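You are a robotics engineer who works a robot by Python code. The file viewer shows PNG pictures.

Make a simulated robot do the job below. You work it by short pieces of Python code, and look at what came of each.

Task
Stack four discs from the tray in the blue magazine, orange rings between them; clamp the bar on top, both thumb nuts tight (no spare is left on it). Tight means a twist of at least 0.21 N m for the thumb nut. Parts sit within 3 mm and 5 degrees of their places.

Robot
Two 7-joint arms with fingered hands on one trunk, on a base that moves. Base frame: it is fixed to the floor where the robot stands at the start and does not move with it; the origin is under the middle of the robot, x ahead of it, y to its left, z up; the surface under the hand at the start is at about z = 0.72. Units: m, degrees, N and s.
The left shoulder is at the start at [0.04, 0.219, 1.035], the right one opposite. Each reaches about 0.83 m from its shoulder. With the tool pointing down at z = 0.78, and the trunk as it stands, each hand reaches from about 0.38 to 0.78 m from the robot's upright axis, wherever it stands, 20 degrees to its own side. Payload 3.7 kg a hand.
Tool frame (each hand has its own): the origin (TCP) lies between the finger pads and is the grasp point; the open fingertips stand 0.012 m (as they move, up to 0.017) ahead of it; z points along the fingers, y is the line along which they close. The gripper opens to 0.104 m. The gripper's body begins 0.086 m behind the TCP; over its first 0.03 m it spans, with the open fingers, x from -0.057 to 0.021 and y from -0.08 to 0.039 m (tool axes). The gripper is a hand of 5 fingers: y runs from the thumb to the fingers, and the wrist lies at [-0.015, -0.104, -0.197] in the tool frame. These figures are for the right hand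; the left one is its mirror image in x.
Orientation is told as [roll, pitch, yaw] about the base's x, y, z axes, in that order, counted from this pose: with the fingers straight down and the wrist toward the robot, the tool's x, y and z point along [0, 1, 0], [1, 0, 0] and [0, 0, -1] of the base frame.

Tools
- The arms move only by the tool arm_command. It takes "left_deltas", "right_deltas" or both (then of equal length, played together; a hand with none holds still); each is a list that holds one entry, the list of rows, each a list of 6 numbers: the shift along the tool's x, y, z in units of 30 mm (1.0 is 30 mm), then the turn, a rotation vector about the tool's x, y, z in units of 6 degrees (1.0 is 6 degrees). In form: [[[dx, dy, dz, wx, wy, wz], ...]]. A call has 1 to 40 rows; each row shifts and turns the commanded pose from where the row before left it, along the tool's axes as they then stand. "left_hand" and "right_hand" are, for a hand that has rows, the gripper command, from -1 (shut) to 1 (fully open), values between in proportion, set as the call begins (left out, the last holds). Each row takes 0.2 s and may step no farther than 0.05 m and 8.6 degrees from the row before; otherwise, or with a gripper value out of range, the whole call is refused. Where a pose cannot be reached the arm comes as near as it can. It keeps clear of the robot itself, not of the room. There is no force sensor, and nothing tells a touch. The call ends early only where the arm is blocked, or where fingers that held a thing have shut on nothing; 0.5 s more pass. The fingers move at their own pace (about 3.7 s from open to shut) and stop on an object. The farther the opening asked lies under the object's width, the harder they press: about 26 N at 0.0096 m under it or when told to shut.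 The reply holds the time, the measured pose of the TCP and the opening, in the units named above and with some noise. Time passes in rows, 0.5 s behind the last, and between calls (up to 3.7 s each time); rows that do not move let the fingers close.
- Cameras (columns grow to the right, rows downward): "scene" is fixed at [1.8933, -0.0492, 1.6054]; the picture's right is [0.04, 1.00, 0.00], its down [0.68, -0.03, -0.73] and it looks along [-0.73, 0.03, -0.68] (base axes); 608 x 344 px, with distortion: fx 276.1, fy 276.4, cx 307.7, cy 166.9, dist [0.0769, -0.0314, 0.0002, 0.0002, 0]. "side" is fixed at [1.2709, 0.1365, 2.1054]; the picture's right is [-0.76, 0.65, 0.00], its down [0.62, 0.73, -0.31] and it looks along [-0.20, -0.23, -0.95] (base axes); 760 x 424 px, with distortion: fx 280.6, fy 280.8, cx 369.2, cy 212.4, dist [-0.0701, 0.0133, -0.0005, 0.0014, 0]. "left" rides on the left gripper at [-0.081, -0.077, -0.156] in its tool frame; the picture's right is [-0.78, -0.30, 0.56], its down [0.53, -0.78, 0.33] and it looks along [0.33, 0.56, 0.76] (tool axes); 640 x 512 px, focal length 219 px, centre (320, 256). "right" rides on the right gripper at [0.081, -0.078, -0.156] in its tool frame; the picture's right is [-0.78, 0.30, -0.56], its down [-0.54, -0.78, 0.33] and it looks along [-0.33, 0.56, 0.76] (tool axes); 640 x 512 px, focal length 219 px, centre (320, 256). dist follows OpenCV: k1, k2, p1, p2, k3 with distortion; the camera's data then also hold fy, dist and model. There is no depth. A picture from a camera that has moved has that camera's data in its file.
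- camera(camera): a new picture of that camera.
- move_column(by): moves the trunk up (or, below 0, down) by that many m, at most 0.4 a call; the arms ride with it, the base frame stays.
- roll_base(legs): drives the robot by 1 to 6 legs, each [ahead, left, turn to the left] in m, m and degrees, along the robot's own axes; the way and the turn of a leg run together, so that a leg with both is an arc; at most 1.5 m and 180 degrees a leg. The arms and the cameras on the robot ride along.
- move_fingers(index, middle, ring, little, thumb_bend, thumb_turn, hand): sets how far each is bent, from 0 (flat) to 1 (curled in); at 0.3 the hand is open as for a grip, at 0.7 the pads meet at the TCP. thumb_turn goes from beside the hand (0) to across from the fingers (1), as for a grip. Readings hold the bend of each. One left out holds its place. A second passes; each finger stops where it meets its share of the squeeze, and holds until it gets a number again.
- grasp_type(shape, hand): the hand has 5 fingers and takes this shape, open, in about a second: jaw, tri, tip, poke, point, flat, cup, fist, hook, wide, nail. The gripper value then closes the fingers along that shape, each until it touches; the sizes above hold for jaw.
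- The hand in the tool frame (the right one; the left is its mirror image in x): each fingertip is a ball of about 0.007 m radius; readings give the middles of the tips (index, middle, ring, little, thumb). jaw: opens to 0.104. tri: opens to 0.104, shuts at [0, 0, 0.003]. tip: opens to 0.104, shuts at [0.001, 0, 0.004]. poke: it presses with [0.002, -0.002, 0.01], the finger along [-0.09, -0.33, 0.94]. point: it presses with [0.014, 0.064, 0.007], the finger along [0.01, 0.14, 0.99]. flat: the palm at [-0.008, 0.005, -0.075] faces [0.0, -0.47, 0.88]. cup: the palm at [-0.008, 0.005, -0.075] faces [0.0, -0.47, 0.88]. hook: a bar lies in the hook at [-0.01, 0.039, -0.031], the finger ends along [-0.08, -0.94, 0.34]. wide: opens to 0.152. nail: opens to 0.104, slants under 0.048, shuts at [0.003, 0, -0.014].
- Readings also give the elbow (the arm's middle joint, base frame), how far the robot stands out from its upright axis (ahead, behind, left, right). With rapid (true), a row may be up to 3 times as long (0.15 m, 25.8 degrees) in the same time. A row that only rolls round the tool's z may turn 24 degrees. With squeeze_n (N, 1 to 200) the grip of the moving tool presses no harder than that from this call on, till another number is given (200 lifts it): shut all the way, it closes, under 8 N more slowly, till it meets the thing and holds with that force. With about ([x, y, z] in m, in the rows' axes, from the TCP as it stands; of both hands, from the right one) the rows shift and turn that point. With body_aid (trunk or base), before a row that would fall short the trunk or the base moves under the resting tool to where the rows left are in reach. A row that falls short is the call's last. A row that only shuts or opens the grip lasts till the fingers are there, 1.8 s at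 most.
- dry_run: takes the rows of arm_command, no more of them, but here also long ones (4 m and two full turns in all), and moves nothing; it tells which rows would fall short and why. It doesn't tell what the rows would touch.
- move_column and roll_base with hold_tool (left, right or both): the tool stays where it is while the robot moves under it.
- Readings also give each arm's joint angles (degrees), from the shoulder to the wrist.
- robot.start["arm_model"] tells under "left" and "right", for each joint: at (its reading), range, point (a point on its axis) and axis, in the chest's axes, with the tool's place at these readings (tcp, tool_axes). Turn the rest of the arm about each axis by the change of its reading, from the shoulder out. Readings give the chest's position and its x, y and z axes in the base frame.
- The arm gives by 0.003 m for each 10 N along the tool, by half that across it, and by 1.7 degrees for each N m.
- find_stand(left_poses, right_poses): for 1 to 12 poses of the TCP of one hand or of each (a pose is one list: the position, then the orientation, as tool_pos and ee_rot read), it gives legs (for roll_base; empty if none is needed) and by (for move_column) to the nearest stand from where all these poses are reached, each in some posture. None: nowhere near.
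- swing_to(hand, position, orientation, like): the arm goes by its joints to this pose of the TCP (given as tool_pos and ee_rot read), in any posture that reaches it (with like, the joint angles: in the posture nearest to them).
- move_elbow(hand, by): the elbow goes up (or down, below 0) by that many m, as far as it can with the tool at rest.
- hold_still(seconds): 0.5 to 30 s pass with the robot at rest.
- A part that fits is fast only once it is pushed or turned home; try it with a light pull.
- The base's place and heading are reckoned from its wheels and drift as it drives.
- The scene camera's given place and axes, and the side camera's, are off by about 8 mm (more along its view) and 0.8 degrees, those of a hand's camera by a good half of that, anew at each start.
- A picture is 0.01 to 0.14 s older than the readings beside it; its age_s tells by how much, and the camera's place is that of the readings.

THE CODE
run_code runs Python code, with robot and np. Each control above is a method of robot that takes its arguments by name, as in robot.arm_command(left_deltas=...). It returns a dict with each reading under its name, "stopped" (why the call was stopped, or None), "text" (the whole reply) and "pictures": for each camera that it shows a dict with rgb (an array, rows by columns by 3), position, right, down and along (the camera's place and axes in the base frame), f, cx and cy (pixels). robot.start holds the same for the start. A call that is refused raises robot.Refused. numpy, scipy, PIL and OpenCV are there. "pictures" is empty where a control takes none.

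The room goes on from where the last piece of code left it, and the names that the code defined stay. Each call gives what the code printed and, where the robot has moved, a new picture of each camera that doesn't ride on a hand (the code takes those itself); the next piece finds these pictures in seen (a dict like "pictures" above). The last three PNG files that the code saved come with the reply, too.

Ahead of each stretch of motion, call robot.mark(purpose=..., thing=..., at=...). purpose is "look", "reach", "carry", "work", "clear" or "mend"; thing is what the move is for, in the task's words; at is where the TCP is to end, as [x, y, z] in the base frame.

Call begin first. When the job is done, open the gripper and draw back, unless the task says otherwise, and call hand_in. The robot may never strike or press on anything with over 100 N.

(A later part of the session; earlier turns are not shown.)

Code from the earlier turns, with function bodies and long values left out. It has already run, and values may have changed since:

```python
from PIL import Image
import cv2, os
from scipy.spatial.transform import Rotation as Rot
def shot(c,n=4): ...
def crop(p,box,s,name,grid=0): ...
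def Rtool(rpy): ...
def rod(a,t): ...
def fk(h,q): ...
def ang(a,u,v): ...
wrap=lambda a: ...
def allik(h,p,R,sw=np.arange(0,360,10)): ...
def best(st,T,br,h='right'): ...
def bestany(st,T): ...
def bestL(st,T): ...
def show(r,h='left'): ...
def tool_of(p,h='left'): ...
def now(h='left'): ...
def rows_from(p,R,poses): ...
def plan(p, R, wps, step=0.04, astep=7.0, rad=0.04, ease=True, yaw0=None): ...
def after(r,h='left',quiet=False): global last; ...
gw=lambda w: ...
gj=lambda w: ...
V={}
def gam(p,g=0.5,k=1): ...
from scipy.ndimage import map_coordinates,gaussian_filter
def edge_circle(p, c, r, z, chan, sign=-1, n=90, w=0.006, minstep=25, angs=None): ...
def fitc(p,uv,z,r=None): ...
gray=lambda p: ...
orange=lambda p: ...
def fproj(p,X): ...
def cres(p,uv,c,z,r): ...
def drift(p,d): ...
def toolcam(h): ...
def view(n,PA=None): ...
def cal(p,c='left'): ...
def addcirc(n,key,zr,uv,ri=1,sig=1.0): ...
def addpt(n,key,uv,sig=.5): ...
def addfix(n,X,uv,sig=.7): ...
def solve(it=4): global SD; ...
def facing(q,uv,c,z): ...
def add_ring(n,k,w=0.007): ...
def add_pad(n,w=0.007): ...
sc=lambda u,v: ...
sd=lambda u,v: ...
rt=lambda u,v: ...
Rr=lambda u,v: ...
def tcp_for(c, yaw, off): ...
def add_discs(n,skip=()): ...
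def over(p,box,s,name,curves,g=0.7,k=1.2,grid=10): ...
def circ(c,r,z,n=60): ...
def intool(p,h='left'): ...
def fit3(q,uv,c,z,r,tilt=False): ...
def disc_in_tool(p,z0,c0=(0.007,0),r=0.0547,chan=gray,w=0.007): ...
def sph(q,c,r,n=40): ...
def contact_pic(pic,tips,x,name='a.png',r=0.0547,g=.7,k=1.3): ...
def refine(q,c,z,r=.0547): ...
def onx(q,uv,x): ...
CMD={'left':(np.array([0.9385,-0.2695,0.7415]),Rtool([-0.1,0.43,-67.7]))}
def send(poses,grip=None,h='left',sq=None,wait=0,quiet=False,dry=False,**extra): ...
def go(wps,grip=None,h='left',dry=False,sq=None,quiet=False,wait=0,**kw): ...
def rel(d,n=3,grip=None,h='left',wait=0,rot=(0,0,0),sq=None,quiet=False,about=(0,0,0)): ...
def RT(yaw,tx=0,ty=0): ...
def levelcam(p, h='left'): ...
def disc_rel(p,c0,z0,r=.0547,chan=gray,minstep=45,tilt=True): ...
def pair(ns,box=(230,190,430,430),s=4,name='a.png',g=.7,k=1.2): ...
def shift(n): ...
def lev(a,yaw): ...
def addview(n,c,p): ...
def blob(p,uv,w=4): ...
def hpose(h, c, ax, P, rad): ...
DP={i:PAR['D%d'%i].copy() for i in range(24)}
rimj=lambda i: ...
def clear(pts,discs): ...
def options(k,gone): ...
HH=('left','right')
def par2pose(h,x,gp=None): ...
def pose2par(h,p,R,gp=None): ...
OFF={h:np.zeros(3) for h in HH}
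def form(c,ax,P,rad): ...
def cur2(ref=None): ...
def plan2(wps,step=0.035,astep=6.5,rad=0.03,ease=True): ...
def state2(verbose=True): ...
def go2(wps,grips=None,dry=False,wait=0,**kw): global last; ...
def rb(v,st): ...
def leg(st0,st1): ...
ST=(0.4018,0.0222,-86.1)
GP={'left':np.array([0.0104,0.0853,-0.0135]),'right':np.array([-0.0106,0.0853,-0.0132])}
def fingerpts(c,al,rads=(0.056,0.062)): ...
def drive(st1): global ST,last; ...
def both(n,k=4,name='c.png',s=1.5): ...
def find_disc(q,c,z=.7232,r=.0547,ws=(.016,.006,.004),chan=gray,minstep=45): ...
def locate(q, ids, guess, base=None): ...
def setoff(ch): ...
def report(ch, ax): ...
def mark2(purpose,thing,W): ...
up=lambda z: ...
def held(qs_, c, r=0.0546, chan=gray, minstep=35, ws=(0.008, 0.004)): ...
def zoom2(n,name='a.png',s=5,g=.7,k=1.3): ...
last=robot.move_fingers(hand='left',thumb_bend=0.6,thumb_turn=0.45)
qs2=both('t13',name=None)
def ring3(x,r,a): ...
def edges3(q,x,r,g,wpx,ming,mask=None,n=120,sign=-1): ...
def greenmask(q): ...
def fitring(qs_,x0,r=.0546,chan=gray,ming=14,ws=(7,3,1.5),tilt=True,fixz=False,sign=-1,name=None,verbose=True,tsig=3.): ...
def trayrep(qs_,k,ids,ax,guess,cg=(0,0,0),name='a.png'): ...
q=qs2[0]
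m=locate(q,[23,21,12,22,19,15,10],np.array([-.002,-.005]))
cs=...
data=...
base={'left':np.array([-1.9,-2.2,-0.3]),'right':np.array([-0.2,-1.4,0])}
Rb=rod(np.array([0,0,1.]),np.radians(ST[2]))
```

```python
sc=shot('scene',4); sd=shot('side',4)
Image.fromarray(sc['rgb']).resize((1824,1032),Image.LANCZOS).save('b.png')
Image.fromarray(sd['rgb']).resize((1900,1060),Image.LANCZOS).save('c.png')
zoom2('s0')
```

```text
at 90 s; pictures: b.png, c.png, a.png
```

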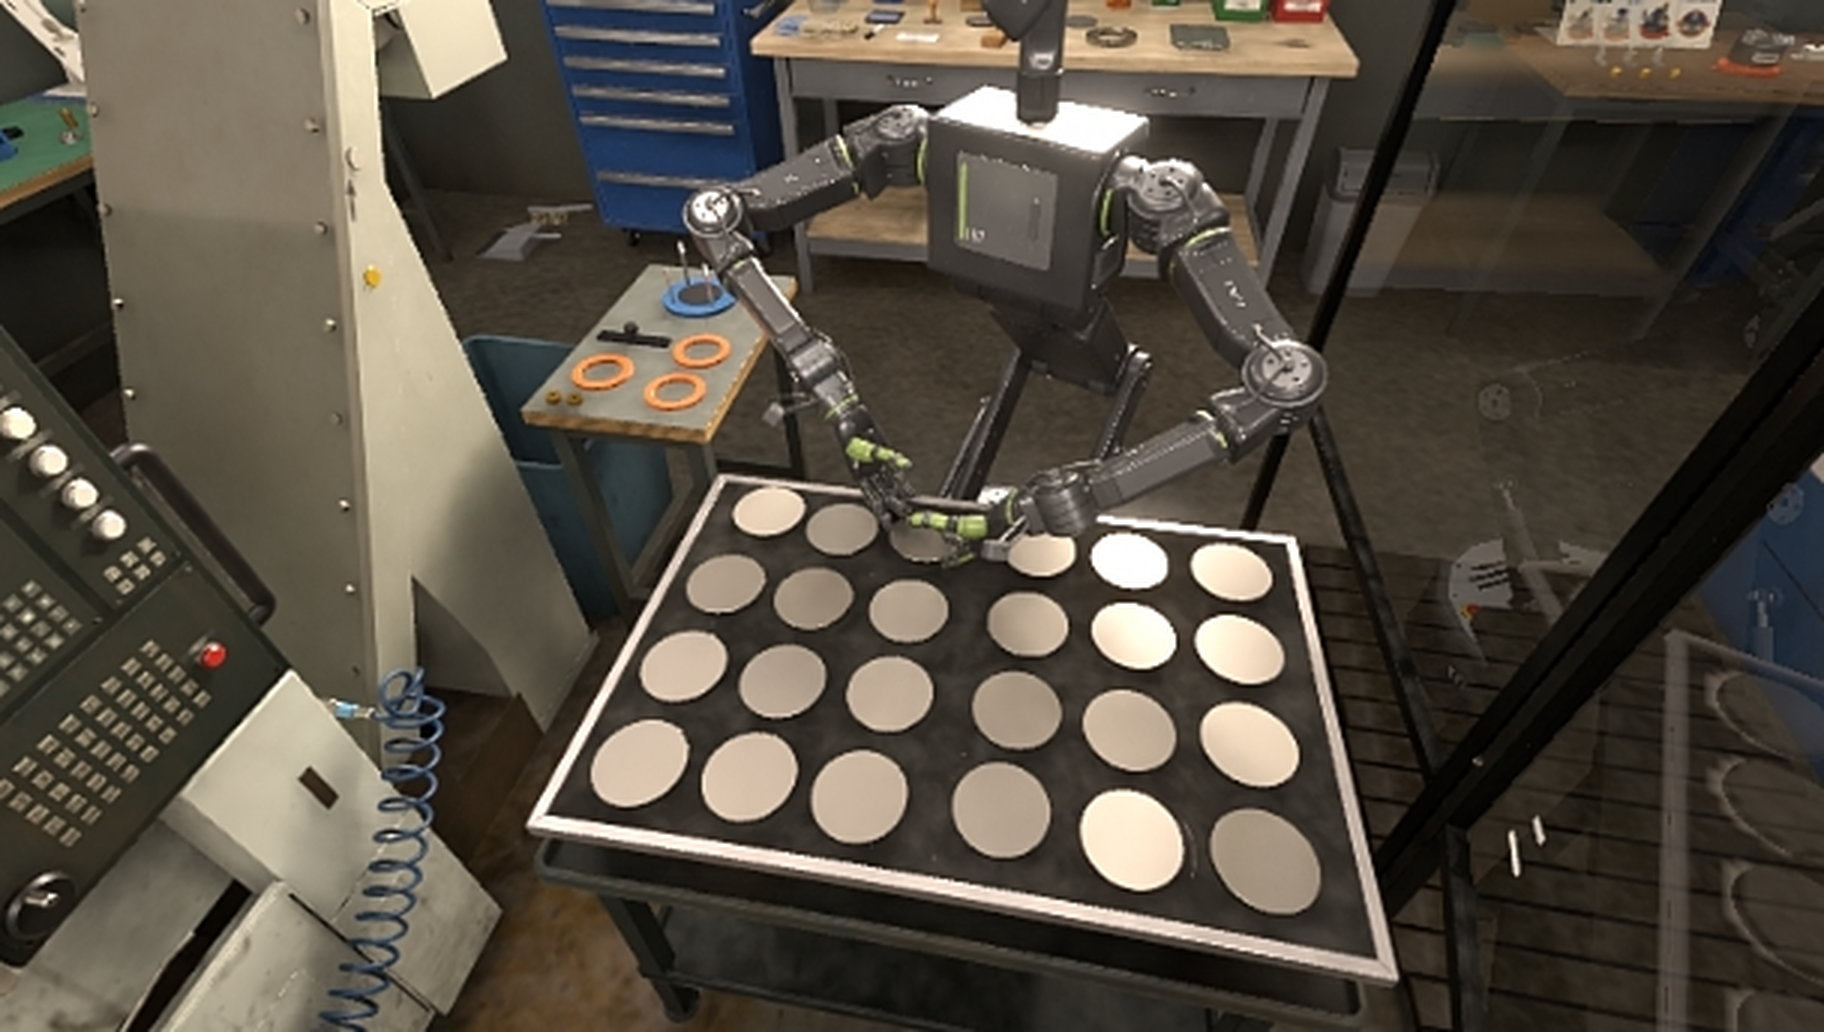

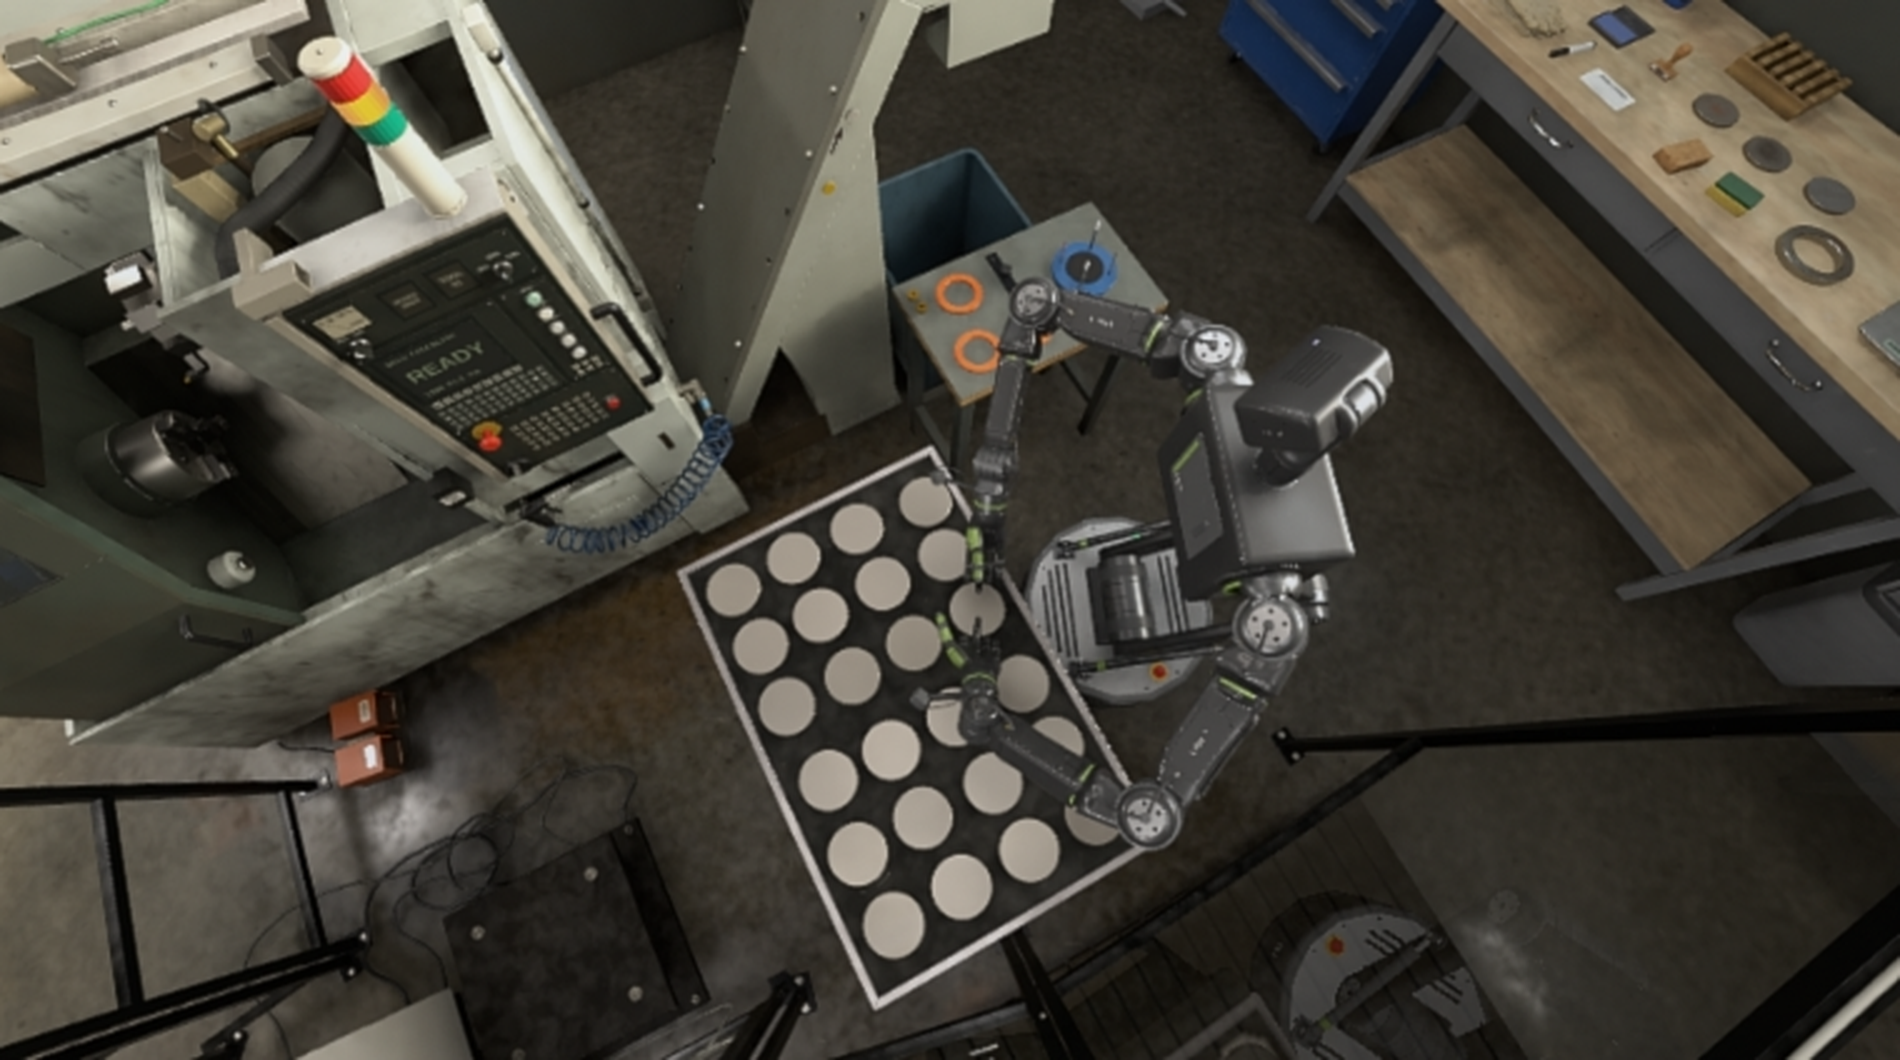

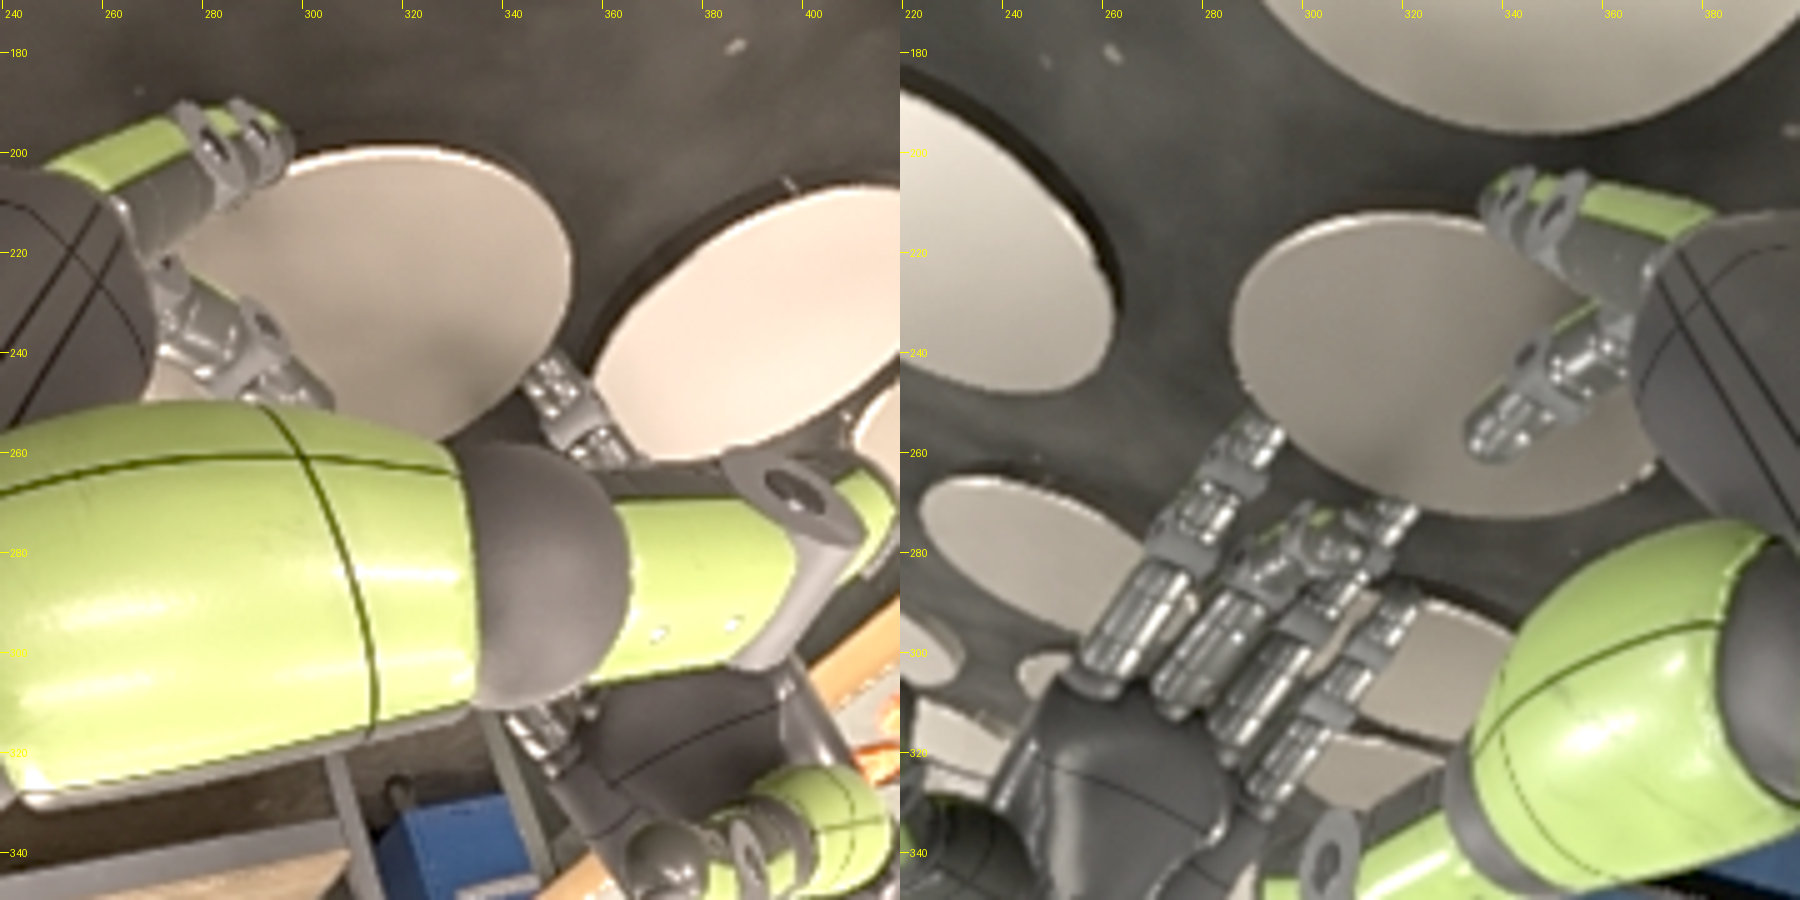

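```python
c17=np.array([0.9967,-0.0149,0.7244])
W=form(c17+up(0.030),45,108,0.033)
go2([W],dry=True)
mark2('carry','disc',W)
go2([W])
qs2=both('s1',k=2)
x=trayrep(qs2,17,[23,21,12,22,19,15,10],45,np.array([-.002,-.005]),cg=[0.003,0,0.018],name='b.png')
zoom2('s1'); print(last['left_bend'],last['right_bend'])
```

```text
Traceback (most recent call last):
  File "code61", line 3, in <module>
    go2([W],dry=True)
    ~~~^^^^^^^^^^^^^^
  File "code40", line 44, in go2
    if dry: print(len(X),robot.dry_run(**a)['text']); return
                         ~~~~~~~~~~~~~^^^^^
Refused: the rows must be a list of 1 to 40 entries
at 90 s; pictures: none, as the robot has not moved
```

```python
print(cur2(W).round(3)); print(W.round(3))
```

```text
[  1.02    0.011   0.734 225.     88.    180.      0.976  -0.035   0.734  45.     88.    180.   ]
[   1.021    0.011    0.754   45.     108.      -0.       0.975   -0.036    0.754 -135.     108.       0.   ]
at 90 s; pictures: none, as the robot has not moved
```

```python
def pose2par(h,p,R,gp=None):
    # gamma = 0 family: the tool's x stays level; yaw from x, pitch about x
    xv=R[:,0]; y=np.degrees(np.arctan2(xv[1],xv[0]))-90; Q=Rtool([0,0,y]).T@R
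    P=np.degrees(np.arctan2(Q[2,1]-Q[1,2],Q[1,1]+Q[2,2]))
    return np.r_[p+R@(GP[h] if gp is None else gp),wrap(y),P,0.]
print(cur2(W).round(4)); print(form(c17+up(0.010),45,92,0.032).round(4))
for h,k in zip(HH,(0,6)):
    p,R_=par2pose(h,cur2(W)[k:k+6]); print(np.abs(p-CMD[h][0]).max(),np.abs(R_-CMD[h][1]).max())
print(plan2([W]).round(3))
go2([W],dry=True)
```

```text
[   1.0204    0.0106    0.7344   45.       92.        0.        0.976    -0.0354    0.7338 -135.       92.        0.    ]
[   1.0205    0.0106    0.7344   45.       92.       -0.        0.976    -0.0354    0.7338 -135.       92.        0.    ]
0.0 0.0
0.0 0.0
[[   1.021    0.011    0.738   45.      94.667    0.       0.976   -0.036    0.737 -135.      94.667    0.   ]
 [   1.021    0.011    0.744   45.     100.       0.       0.976   -0.036    0.744 -135.     100.       0.   ]
 [   1.021    0.011    0.751   45.     105.333    0.       0.975   -0.036    0.75  -135.     105.333    0.   ]
 [   1.021    0.011    0.754   45.     108.      -0.       0.975   -0.036    0.754 -135.     108.       0.   ]]
4 every row is in reach
left fingertips at the last pose, as now bent (base frame): [[1.039, -0.003, 0.745], [1.015, 0.005, 0.789], [1.006, 0.028, 0.745], [1.007, 0.052, 0.763], [1.096, -0.019, 0.855]]
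right fingertips at the last pose, as now bent (base frame): [[0.99, -0.054, 0.75], [0.98, -0.032, 0.788], [0.959, -0.024, 0.747], [0.933, -0.024, 0.763], [0.966, -0.058, 0.878]]
at 90 s; pictures: scene, side
```

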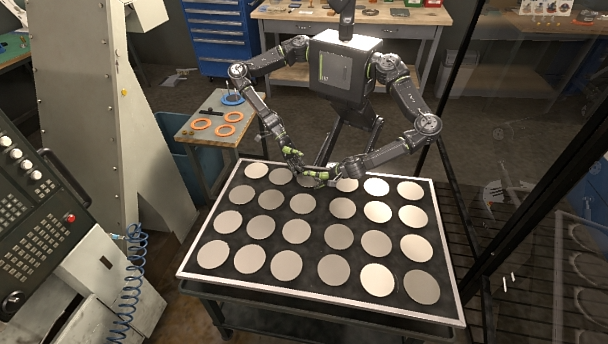

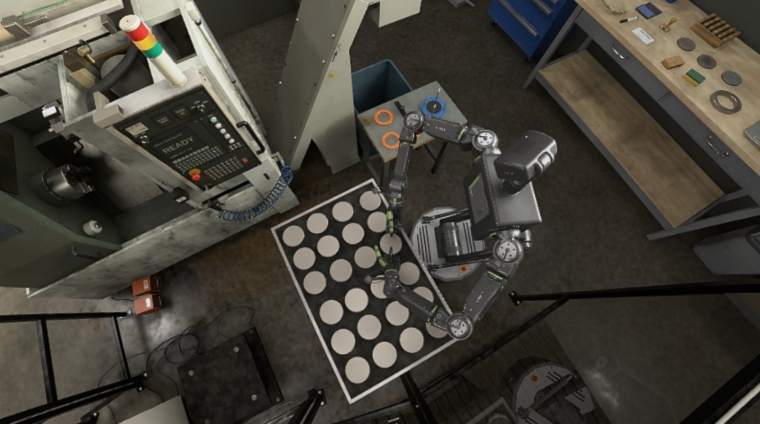

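```python
mark2('carry','disc',W)
go2([W])
qs2=both('s1',k=2)
x=trayrep(qs2,17,[23,21,12,22,19,15,10],45,np.array([-.002,-.005]),cg=[0.003,0,0.018],name='b.png')
zoom2('s1'); print(last['left_bend'],last['right_bend'])
```

```text
t 91.4 rows 4 stop None {}
  left err mm [ 8.5  6.1 -4.5] deg [-4.28 -0.21  0.28] mid [1.0272 0.0154 0.7823] ring [1.0158 0.0427 0.7426] q [53, 52, -76, 78, -37, 66, -102] el z 0.9946
  right err mm [ -6.3 -11.3  -8.7] deg [-4.12 -0.07  0.02] mid [ 0.971  -0.0448  0.7772] ring [ 0.9457 -0.0385  0.7377] q [48, 45, -81, 103, -62, 22, -68] el z 0.9635
  tray [23, 21, 12, 22, 19, 15] [ -2.   -2.7 723.8] 0.06 rms 0.24
  tray [21, 19, 15] [ -1.9  -5.4 724.6] -0.09 rms 0.27
   ring fit [ 0.9988 -0.0139  0.7437] tilt [-1.3 -2.2] inliers [47, 77]
   moved from its place by [ 3.8  0.3 19.5]
  left index [54.1 22.1 -2.4] r 58.4 ring [ 51.3 -26.9  -0.7] r 57.9 mid [40.  0. 39.] thumb [ 76.  75. 107.] rigid [49.6  1.2  5.8]
  right index [51.6 22.7 -3.7] r 56.4 ring [ 54.2 -21.1  -6.5] r 58.2 mid [41.  1. 33.] thumb [ 62.   8. 125.] rigid [50.1  1.5  0.2]
[0.03, 0.33, 0.05, 0.09, 0.39, 0.36] [0.07, 0.33, 0.06, 0.1, 0.33, 1.0]
at 91 s; pictures: scene, side, c.png, b.png, a.png
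```

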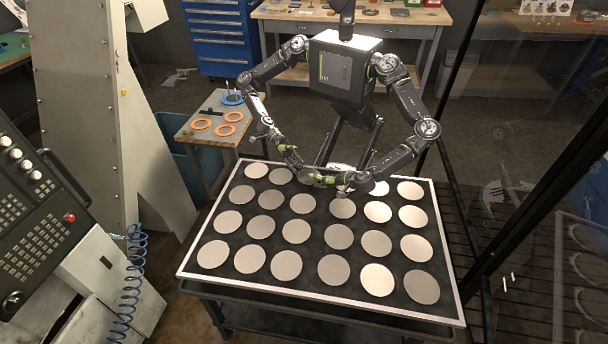

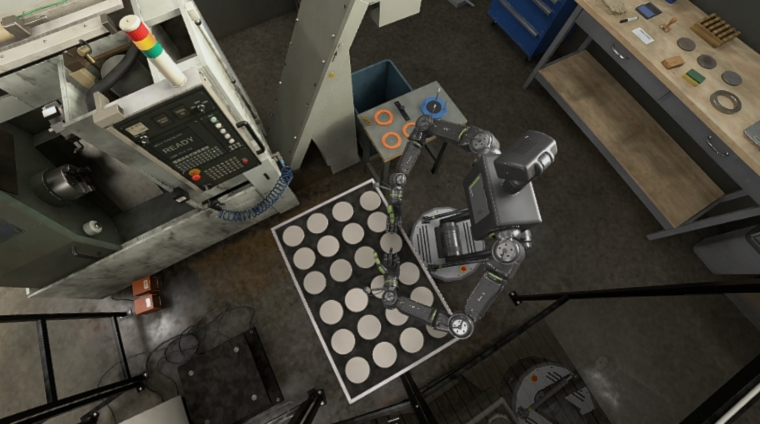

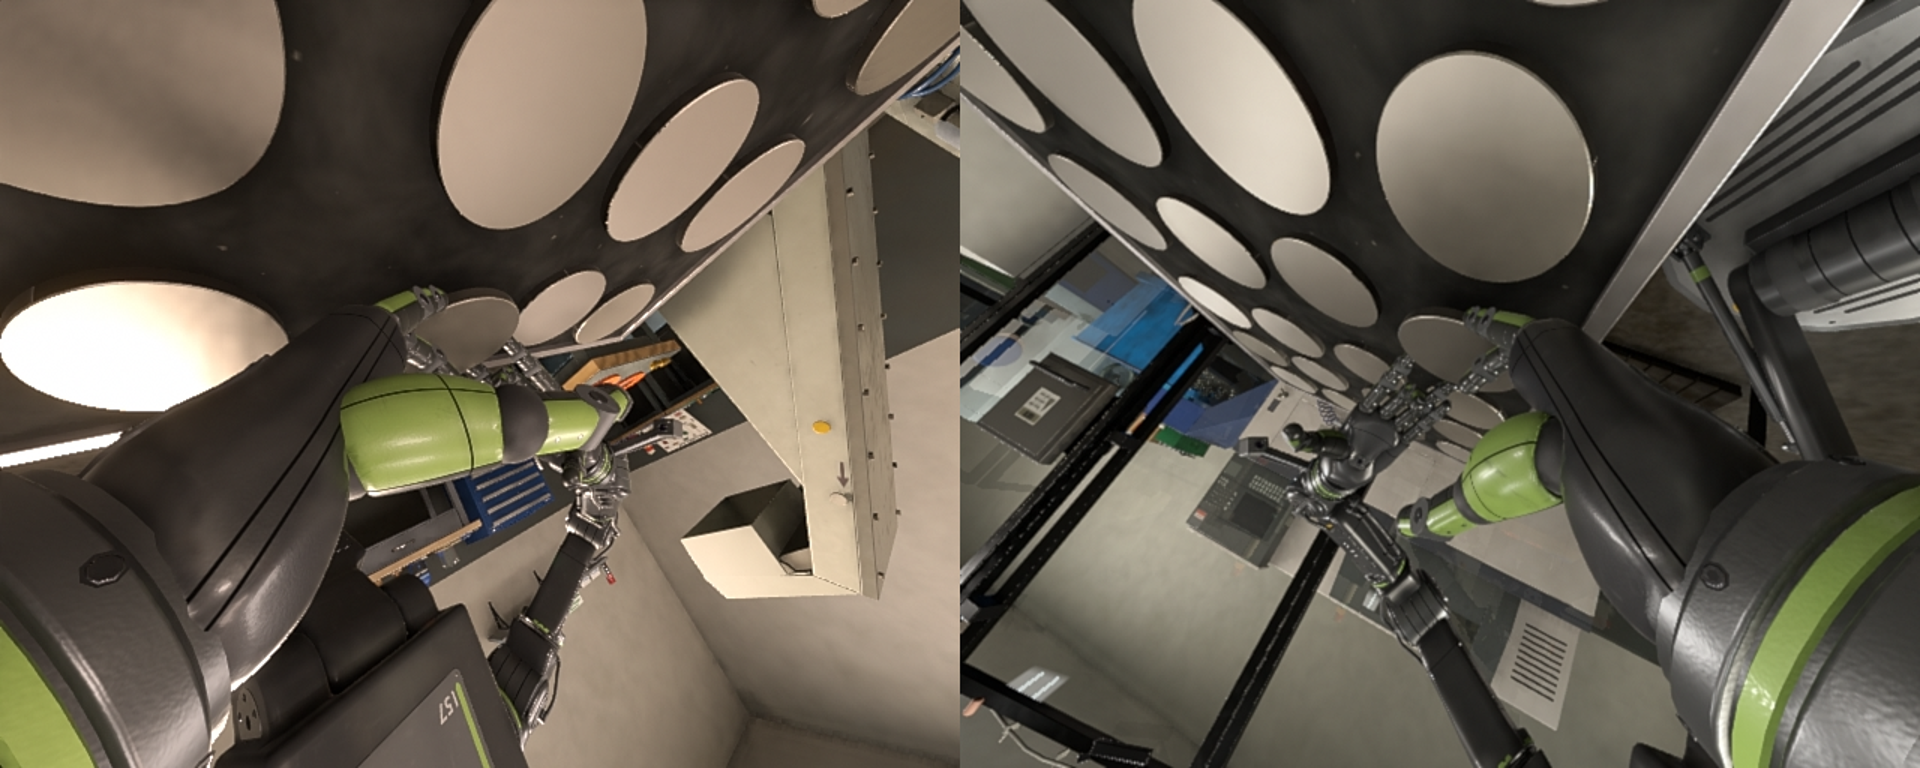

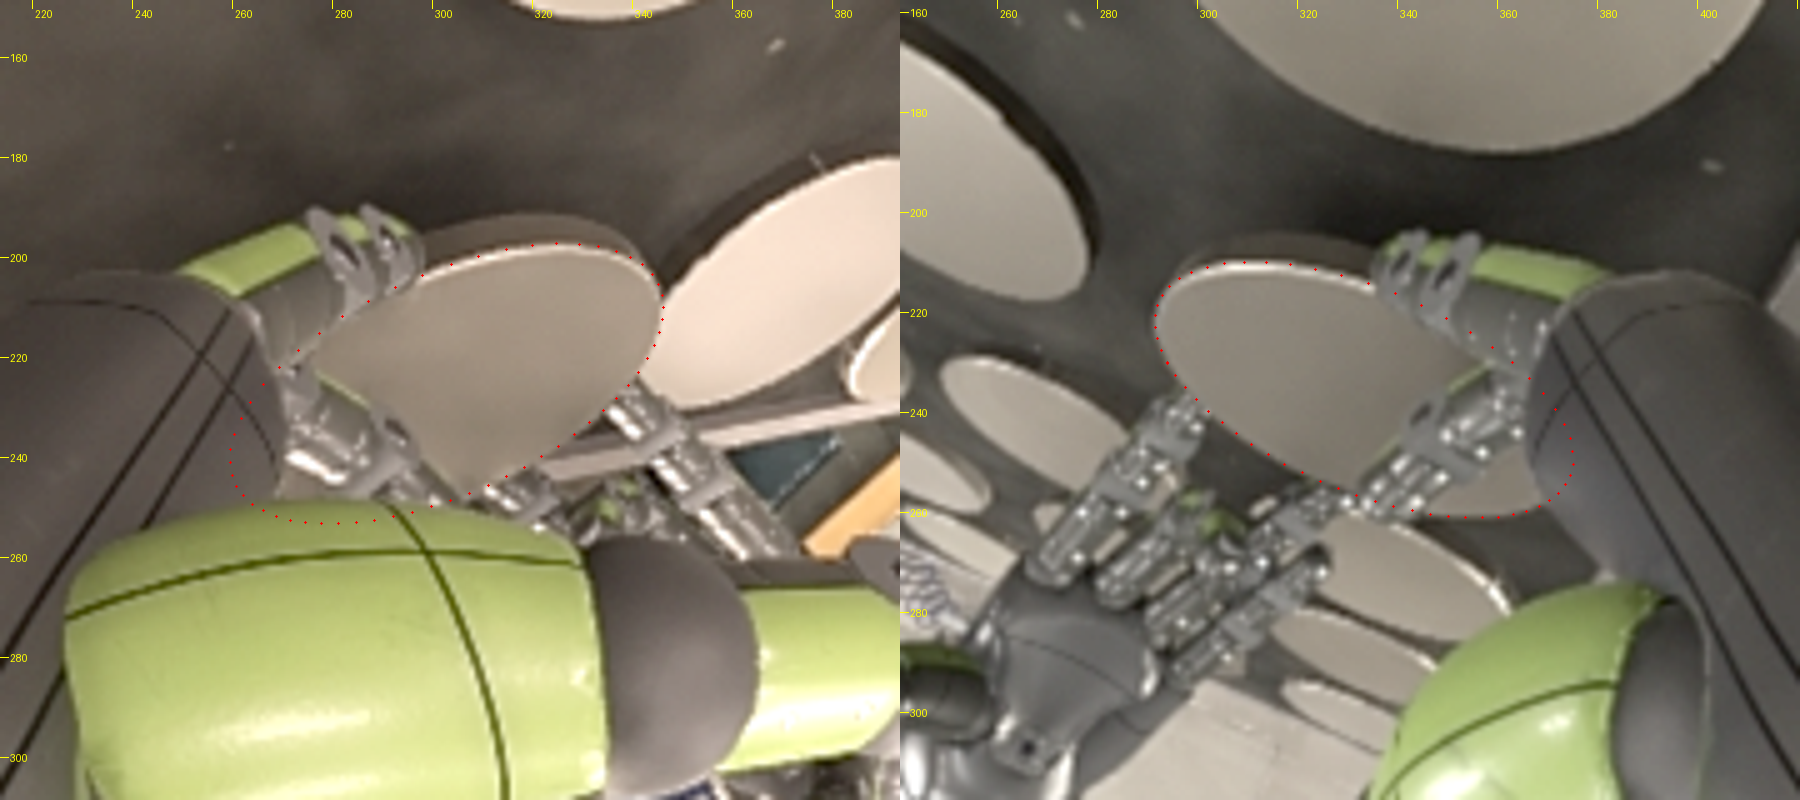

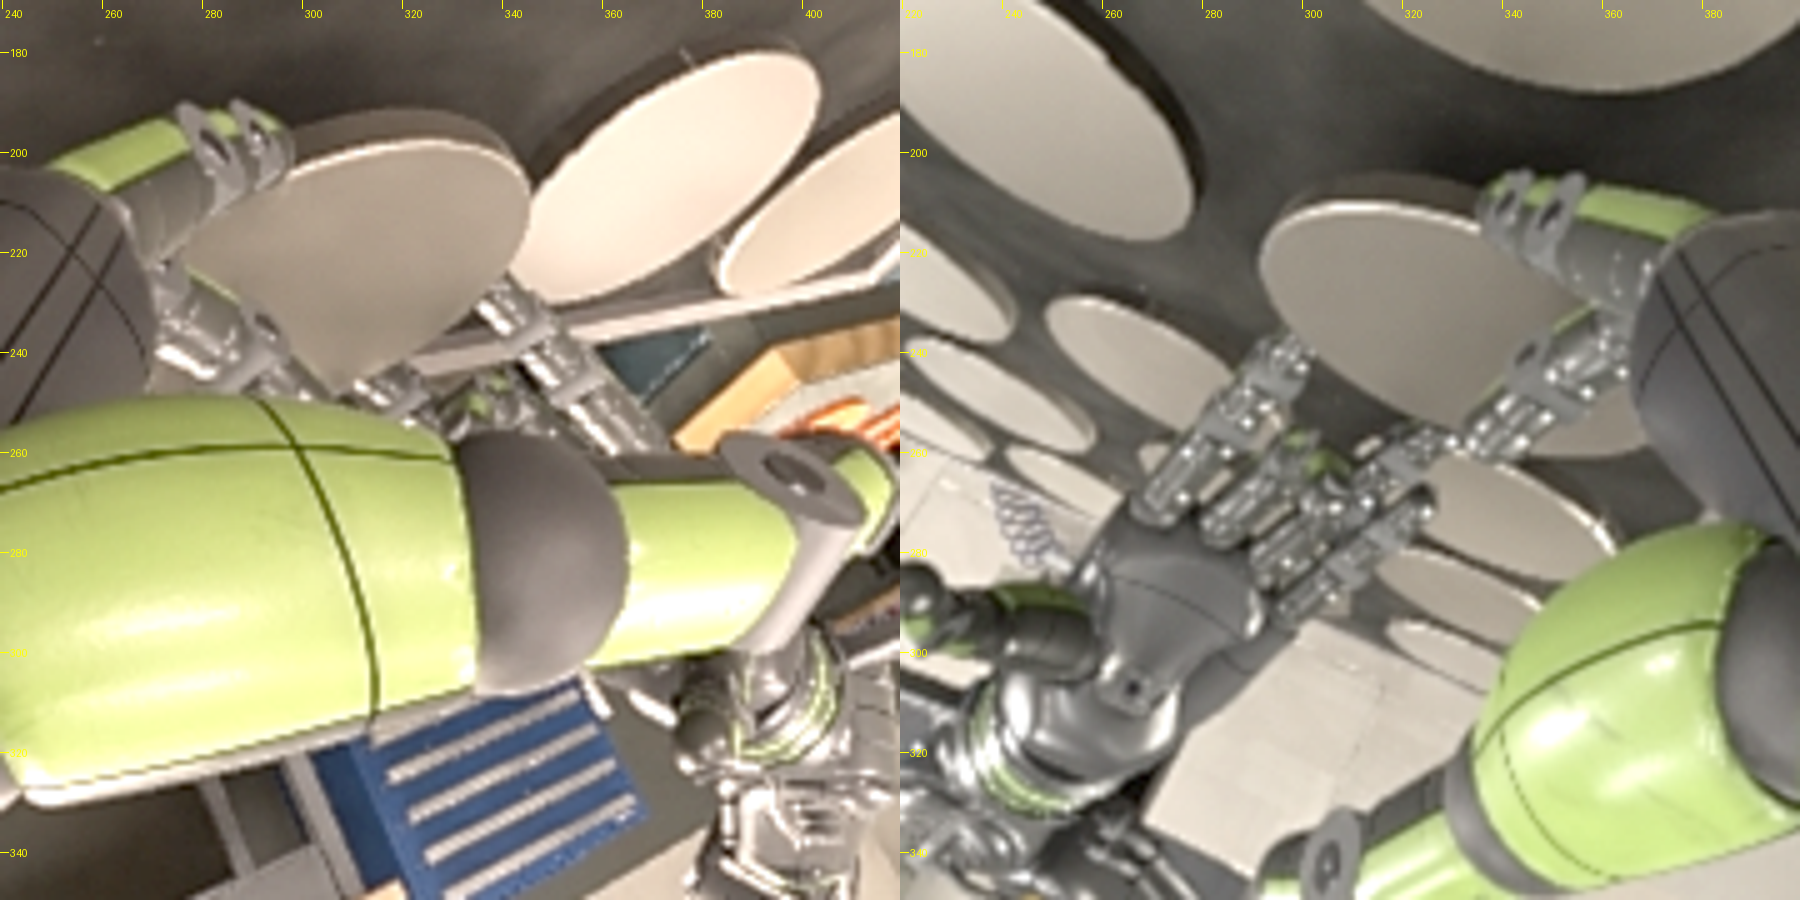

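```python
import cv2
def shift(a,b,box):
    x0,y0,x1,y1=box; A=cv2.cvtColor(a['rgb'],cv2.COLOR_RGB2GRAY).astype(np.float32); B=cv2.cvtColor(b['rgb'],cv2.COLOR_RGB2GRAY).astype(np.float32)
    w=np.array([[1,0,x0],[0,1,y0]],np.float32)
    try:
        cc,w=cv2.findTransformECC(A[y0:y1,x0:x1],B,w,cv2.MOTION_TRANSLATION,(3,100,1e-5),None,1); return np.array([w[0,2]-x0,w[1,2]-y0,cc]).round(3)
    except Exception as e: return np.array([9,9,0.])
both('s2',k=2,name=None)
bl=(305,188,340,208); br=(292,202,330,222)
d=[shift(V['s1L'],V['s2L'],bl),shift(V['s1R'],V['s2R'],br)]; print(d)
if max(abs(d[0][:2]).max(),abs(d[1][:2]).max())<0.5:
    last=robot.hold_still(seconds=0.8); print(last['time'])
    both('s3',k=2,name=None)
    print(shift(V['s2L'],V['s3L'],bl),shift(V['s2R'],V['s3R'],br)); zoom2('s3')
else: zoom2('s2')
print(last['left_fingertips'],last['right_fingertips'])
```

```text
[array([0.001, 0.004, 1.   ]), array([ 0.015, -0.005,  1.   ])]
92.2
[-2.642 -0.338  0.984] [-0.824  1.566  0.974]
[[-0.0111, 0.0928, -0.0206], [0.0111, 0.0553, 0.0036], [0.0424, 0.0905, -0.0156], [0.0502, 0.0701, -0.0294], [-0.0637, -0.019, -0.0153]] [[0.011, 0.0875, -0.0137], [-0.011, 0.0556, 0.0038], [-0.0338, 0.0908, -0.0171], [-0.0499, 0.0711, -0.0301], [-0.0037, -0.0392, 0.005]]
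at 92 s; pictures: scene, side, a.png
```

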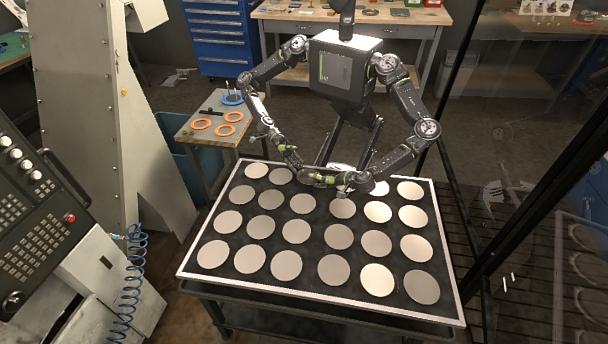

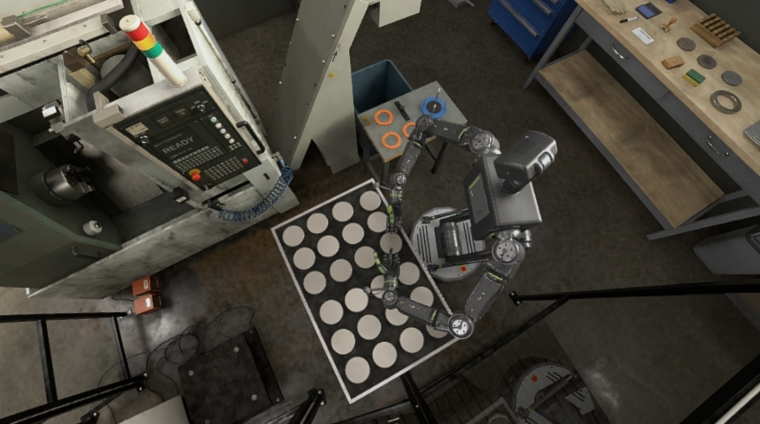

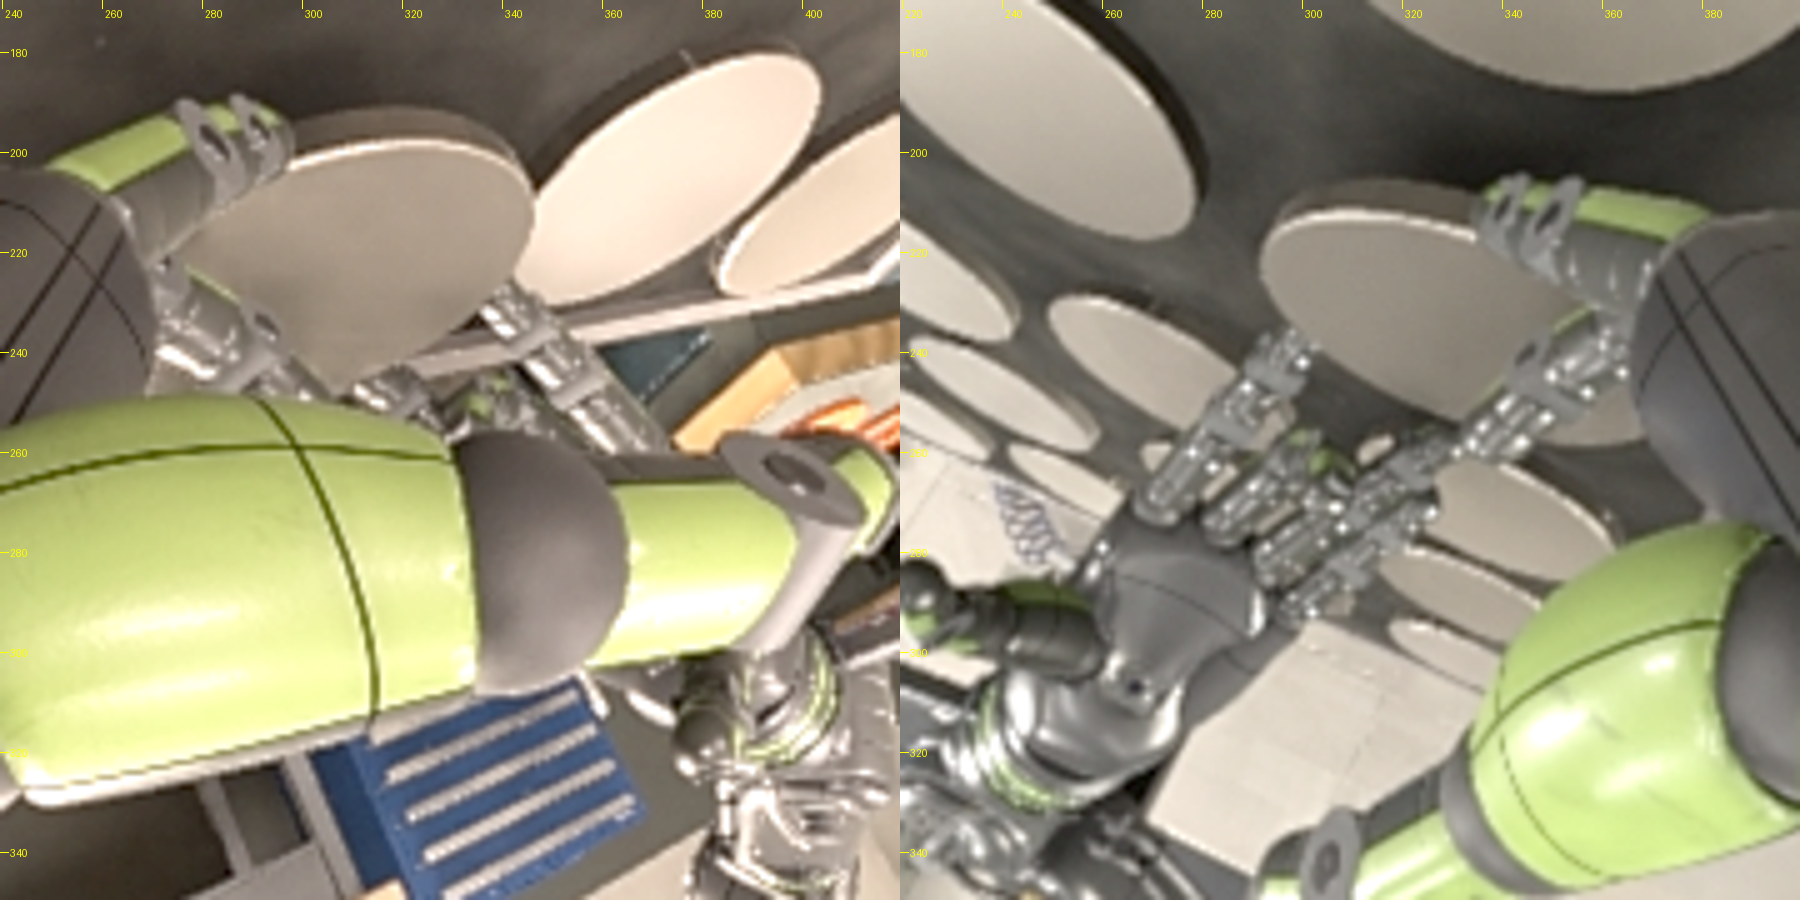

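```python
qs2=both('s3',k=6,name=None)
x=trayrep(qs2,17,[23,21,12,22,19,15,10],45,np.array([-.002,-.005]),cg=[0.003,0,0.018],name='b.png')
print(last['text'])
```

```text
tray [23, 21, 12, 22, 19, 15] [ -2.   -2.6 723.8] 0.07 rms 0.18
  tray [21, 19, 15, 10] [ -1.8  -5.4 723.7] -0.17 rms 0.27
   ring fit [ 0.9998 -0.0132  0.7425] tilt [-4.2 -2.6] inliers [42, 75]
   moved from its place by [ 4.7  0.8 18.7]
  left index [53.9 22.3 -2.7] r 58.3 ring [ 49.3 -31.2   0.5] r 58.3 mid [39.  0. 39.] thumb [ 76.  74. 107.] rigid [48.6  0.8  6.2]
  right index [50.7 23.2 -1. ] r 55.8 ring [ 53.2 -21.6  -5.1] r 57.4 mid [41.  1. 34.] thumb [ 63.   8. 126.] rigid [50.8  1.6  1.2]
time: 92.2
left_tool_pos: [1.0483, 0.0185, 0.8353]
left_ee_rot: [-179.4, 76.2, -134.1]
left_gripper_width: 0.1085
left_shape: fingers
left_bend: [0.03, 0.33, 0.06, 0.09, 0.39, 0.36]
left_fingertips: [[-0.0111, 0.0928, -0.0206], [0.0111, 0.0553, 0.0036], [0.0424, 0.0905, -0.0156], [0.0502, 0.0701, -0.0294], [-0.0637, -0.019, -0.0153]]
left_joint angles: [53.1, 51.7, -76.4, 78.4, -36.7, 66.0, -102.5]
left_elbow: [1.0452, 0.4192, 0.9946]
right_tool_pos: [0.9675, -0.0649, 0.8305]
right_ee_rot: [-180.1, 75.9, 44.9]
right_gripper_width: 0.1128
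right_shape: fingers
right_bend: [0.08, 0.33, 0.06, 0.1, 0.33, 1.0]
right_fingertips: [[0.011, 0.0875, -0.0137], [-0.011, 0.0556, 0.0038], [-0.0338, 0.0908, -0.0171], [-0.0499, 0.0711, -0.0301], [-0.0037, -0.0392, 0.005]]
right_joint angles: [48.3, 45.2, -80.9, 103.1, -61.6, 21.9, -68.5]
right_elbow: [0.5357, -0.3061, 0.9611]
trunk travel left (down, up): [-0.356, 0.115]
robot x, y, heading: [0.6074, 0.177, -35.6]
stands out: [0.524, 0.37, 0.525, 0.499]
chest position: [0.6112, 0.1702, 1.1194]
chest axes: [[0.8136, -0.5814, -0.0023], [0.5814, 0.8136, -0.0006], [0.0022, -0.0009, 1.0]]
at 92 s; pictures: b.png
```

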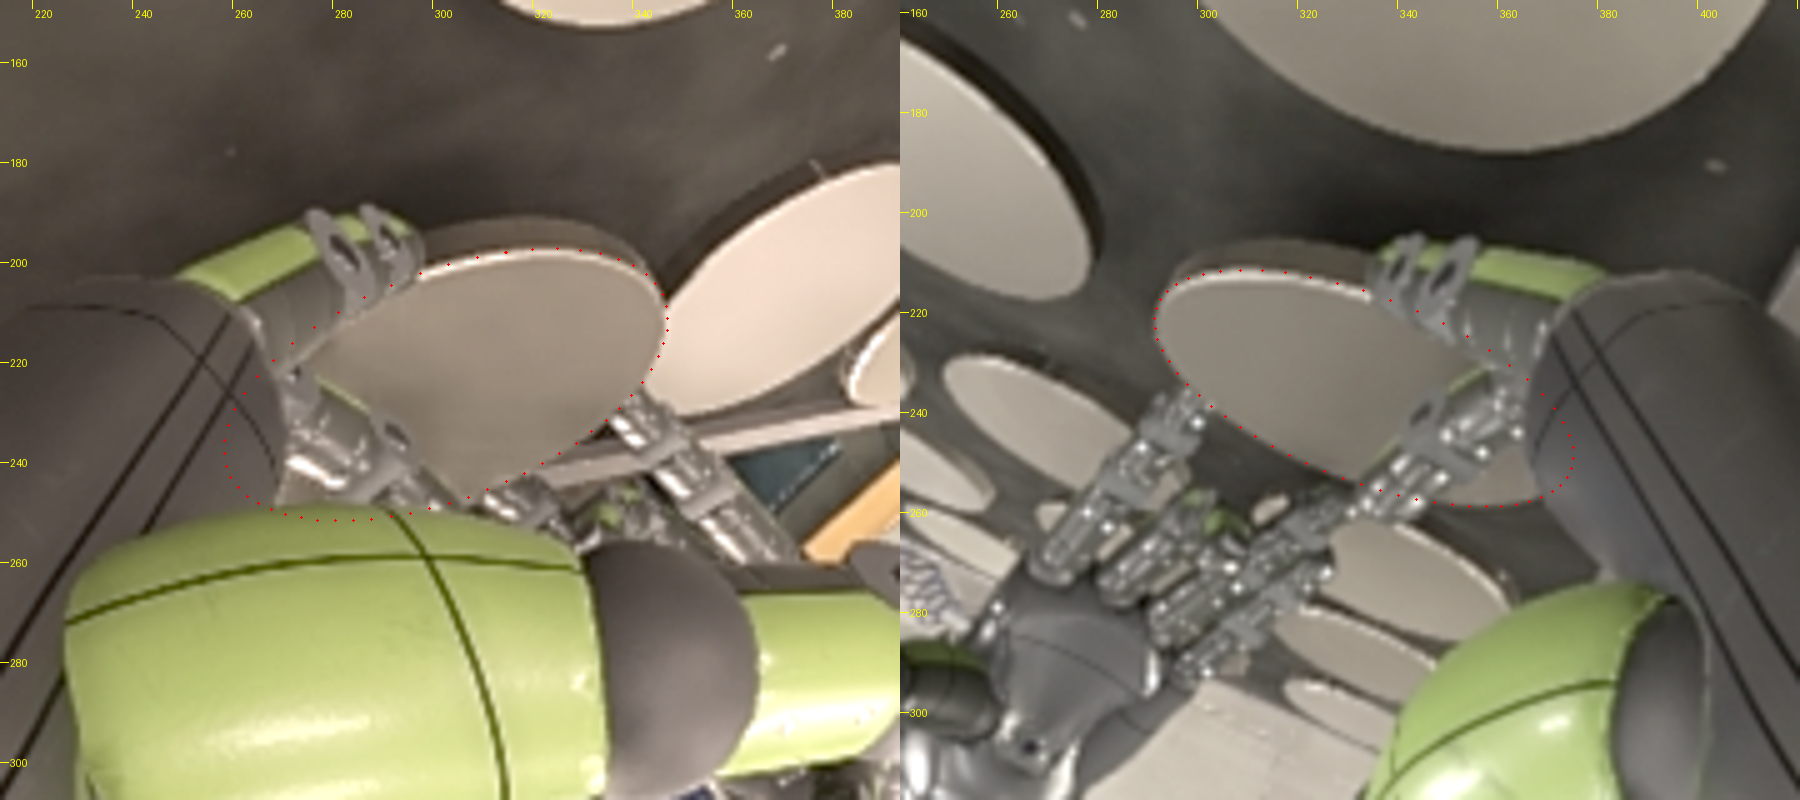

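```python
for k in [23,21,17,12,9,5,22,19,15,10]: print(k,DP[k])
print({k:np.round(DP[k][:2],3).tolist() for k in range(len(DP))} if not isinstance(DP,dict) else {k:np.round(v[:2],3).tolist() for k,v in DP.items()})
ms={h:locate(q,[23,21,12,22,19,15,10],np.array([-.002,-.005])) for h,q in zip(HH,qs2)}
mp=lambda p:np.mean([ms[h](p) for h in HH],0)
B1=mp((DP[21]+DP[19])/2); B2=mp((DP[12]+DP[10])/2); print(B1,B2)
for (a,b) in [(21,19),(12,10),(19,15)]:
    d=DP[b]-DP[a]; print(a,b,np.linalg.norm(d),np.degrees(np.arctan2(d[1],d[0])))
def dry2(wps,**kw):
    X=plan2(wps,**kw); a={}
    for k,h in enumerate(HH): a[h+'_deltas']=[rows_from(*CMD[h],[par2pose(h,x[6*k:6*k+6]) for x in X])]
    t=robot.dry_run(**a)['text']; print(len(X),' | '.join(l for l in t.split('\n') if 'fingertips' not in l))
for B in (B1,B2):
    for ax in (45,60,72,77):
        print(ax,end=' '); dry2([form(B+up(0.025),ax,106,0.034)],step=0.04,astep=8,ease=False)
```

```text
23 [ 0.934 -0.251]
21 [ 0.9766 -0.1363]
17 [ 0.9969 -0.0102]
12 [1.0313 0.1559]
9 [1.0594 0.2844]
5 [1.0852 0.4225]
22 [ 1.0813 -0.2973]
19 [ 1.1131 -0.1719]
15 [ 1.1411 -0.0387]
10 [1.1701 0.1224]
{0: [1.491, 0.331], 1: [1.356, 0.359], 2: [1.467, 0.196], 3: [1.22, 0.391], 4: [1.335, 0.223], 5: [1.085, 0.422], 6: [1.194, 0.26], 7: [1.429, 0.059], 8: [1.303, 0.092], 9: [1.059, 0.284], 10: [1.17, 0.122], 11: [1.409, -0.099], 12: [1.031, 0.156], 13: [1.274, -0.065], 14: [1.379, -0.226], 15: [1.141, -0.039], 16: [1.25, -0.201], 17: [0.997, -0.01], 18: [1.356, -0.356], 19: [1.113, -0.172], 20: [1.22, -0.331], 21: [0.977, -0.136], 22: [1.081, -0.297], 23: [0.934, -0.251]}
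  tray [23, 21, 12, 22, 19, 15] [ -2.   -2.6 723.8] 0.07 rms 0.18
  tray [21, 19, 15, 10] [ -1.8  -5.4 723.7] -0.17 rms 0.27
[ 1.0428 -0.158   0.7237] [1.099  0.1352 0.7237]
21 19 0.14107049322954904 -14.61429733158585
12 10 0.14278573760909577 -13.596631029275164
19 15 0.13612988308825327 78.1228974166276
45 4 every row is in reach
60 4 every row is in reach
72 5 right hand would fall short: row 5 (row 5: the arm is stretched; short by 0.012 m and 2.0 degrees; the last pose is in reach with the trunk moved by -0.05 m; with body_aid the robot looks for a place from which the rows are in reach)
77 5 right hand would fall short: row 5 (row 5: the arm is stretched; short by 0.025 m and 5.0 degrees; the last pose is in reach with the trunk moved by -0.15 m; with body_aid the robot looks for a place from which the rows are in reach)
45 5 every row is in reach
60 5 every row is in reach
72 5 every row is in reach
77 5 every row is in reach
at 92 s; pictures: scene, side
```

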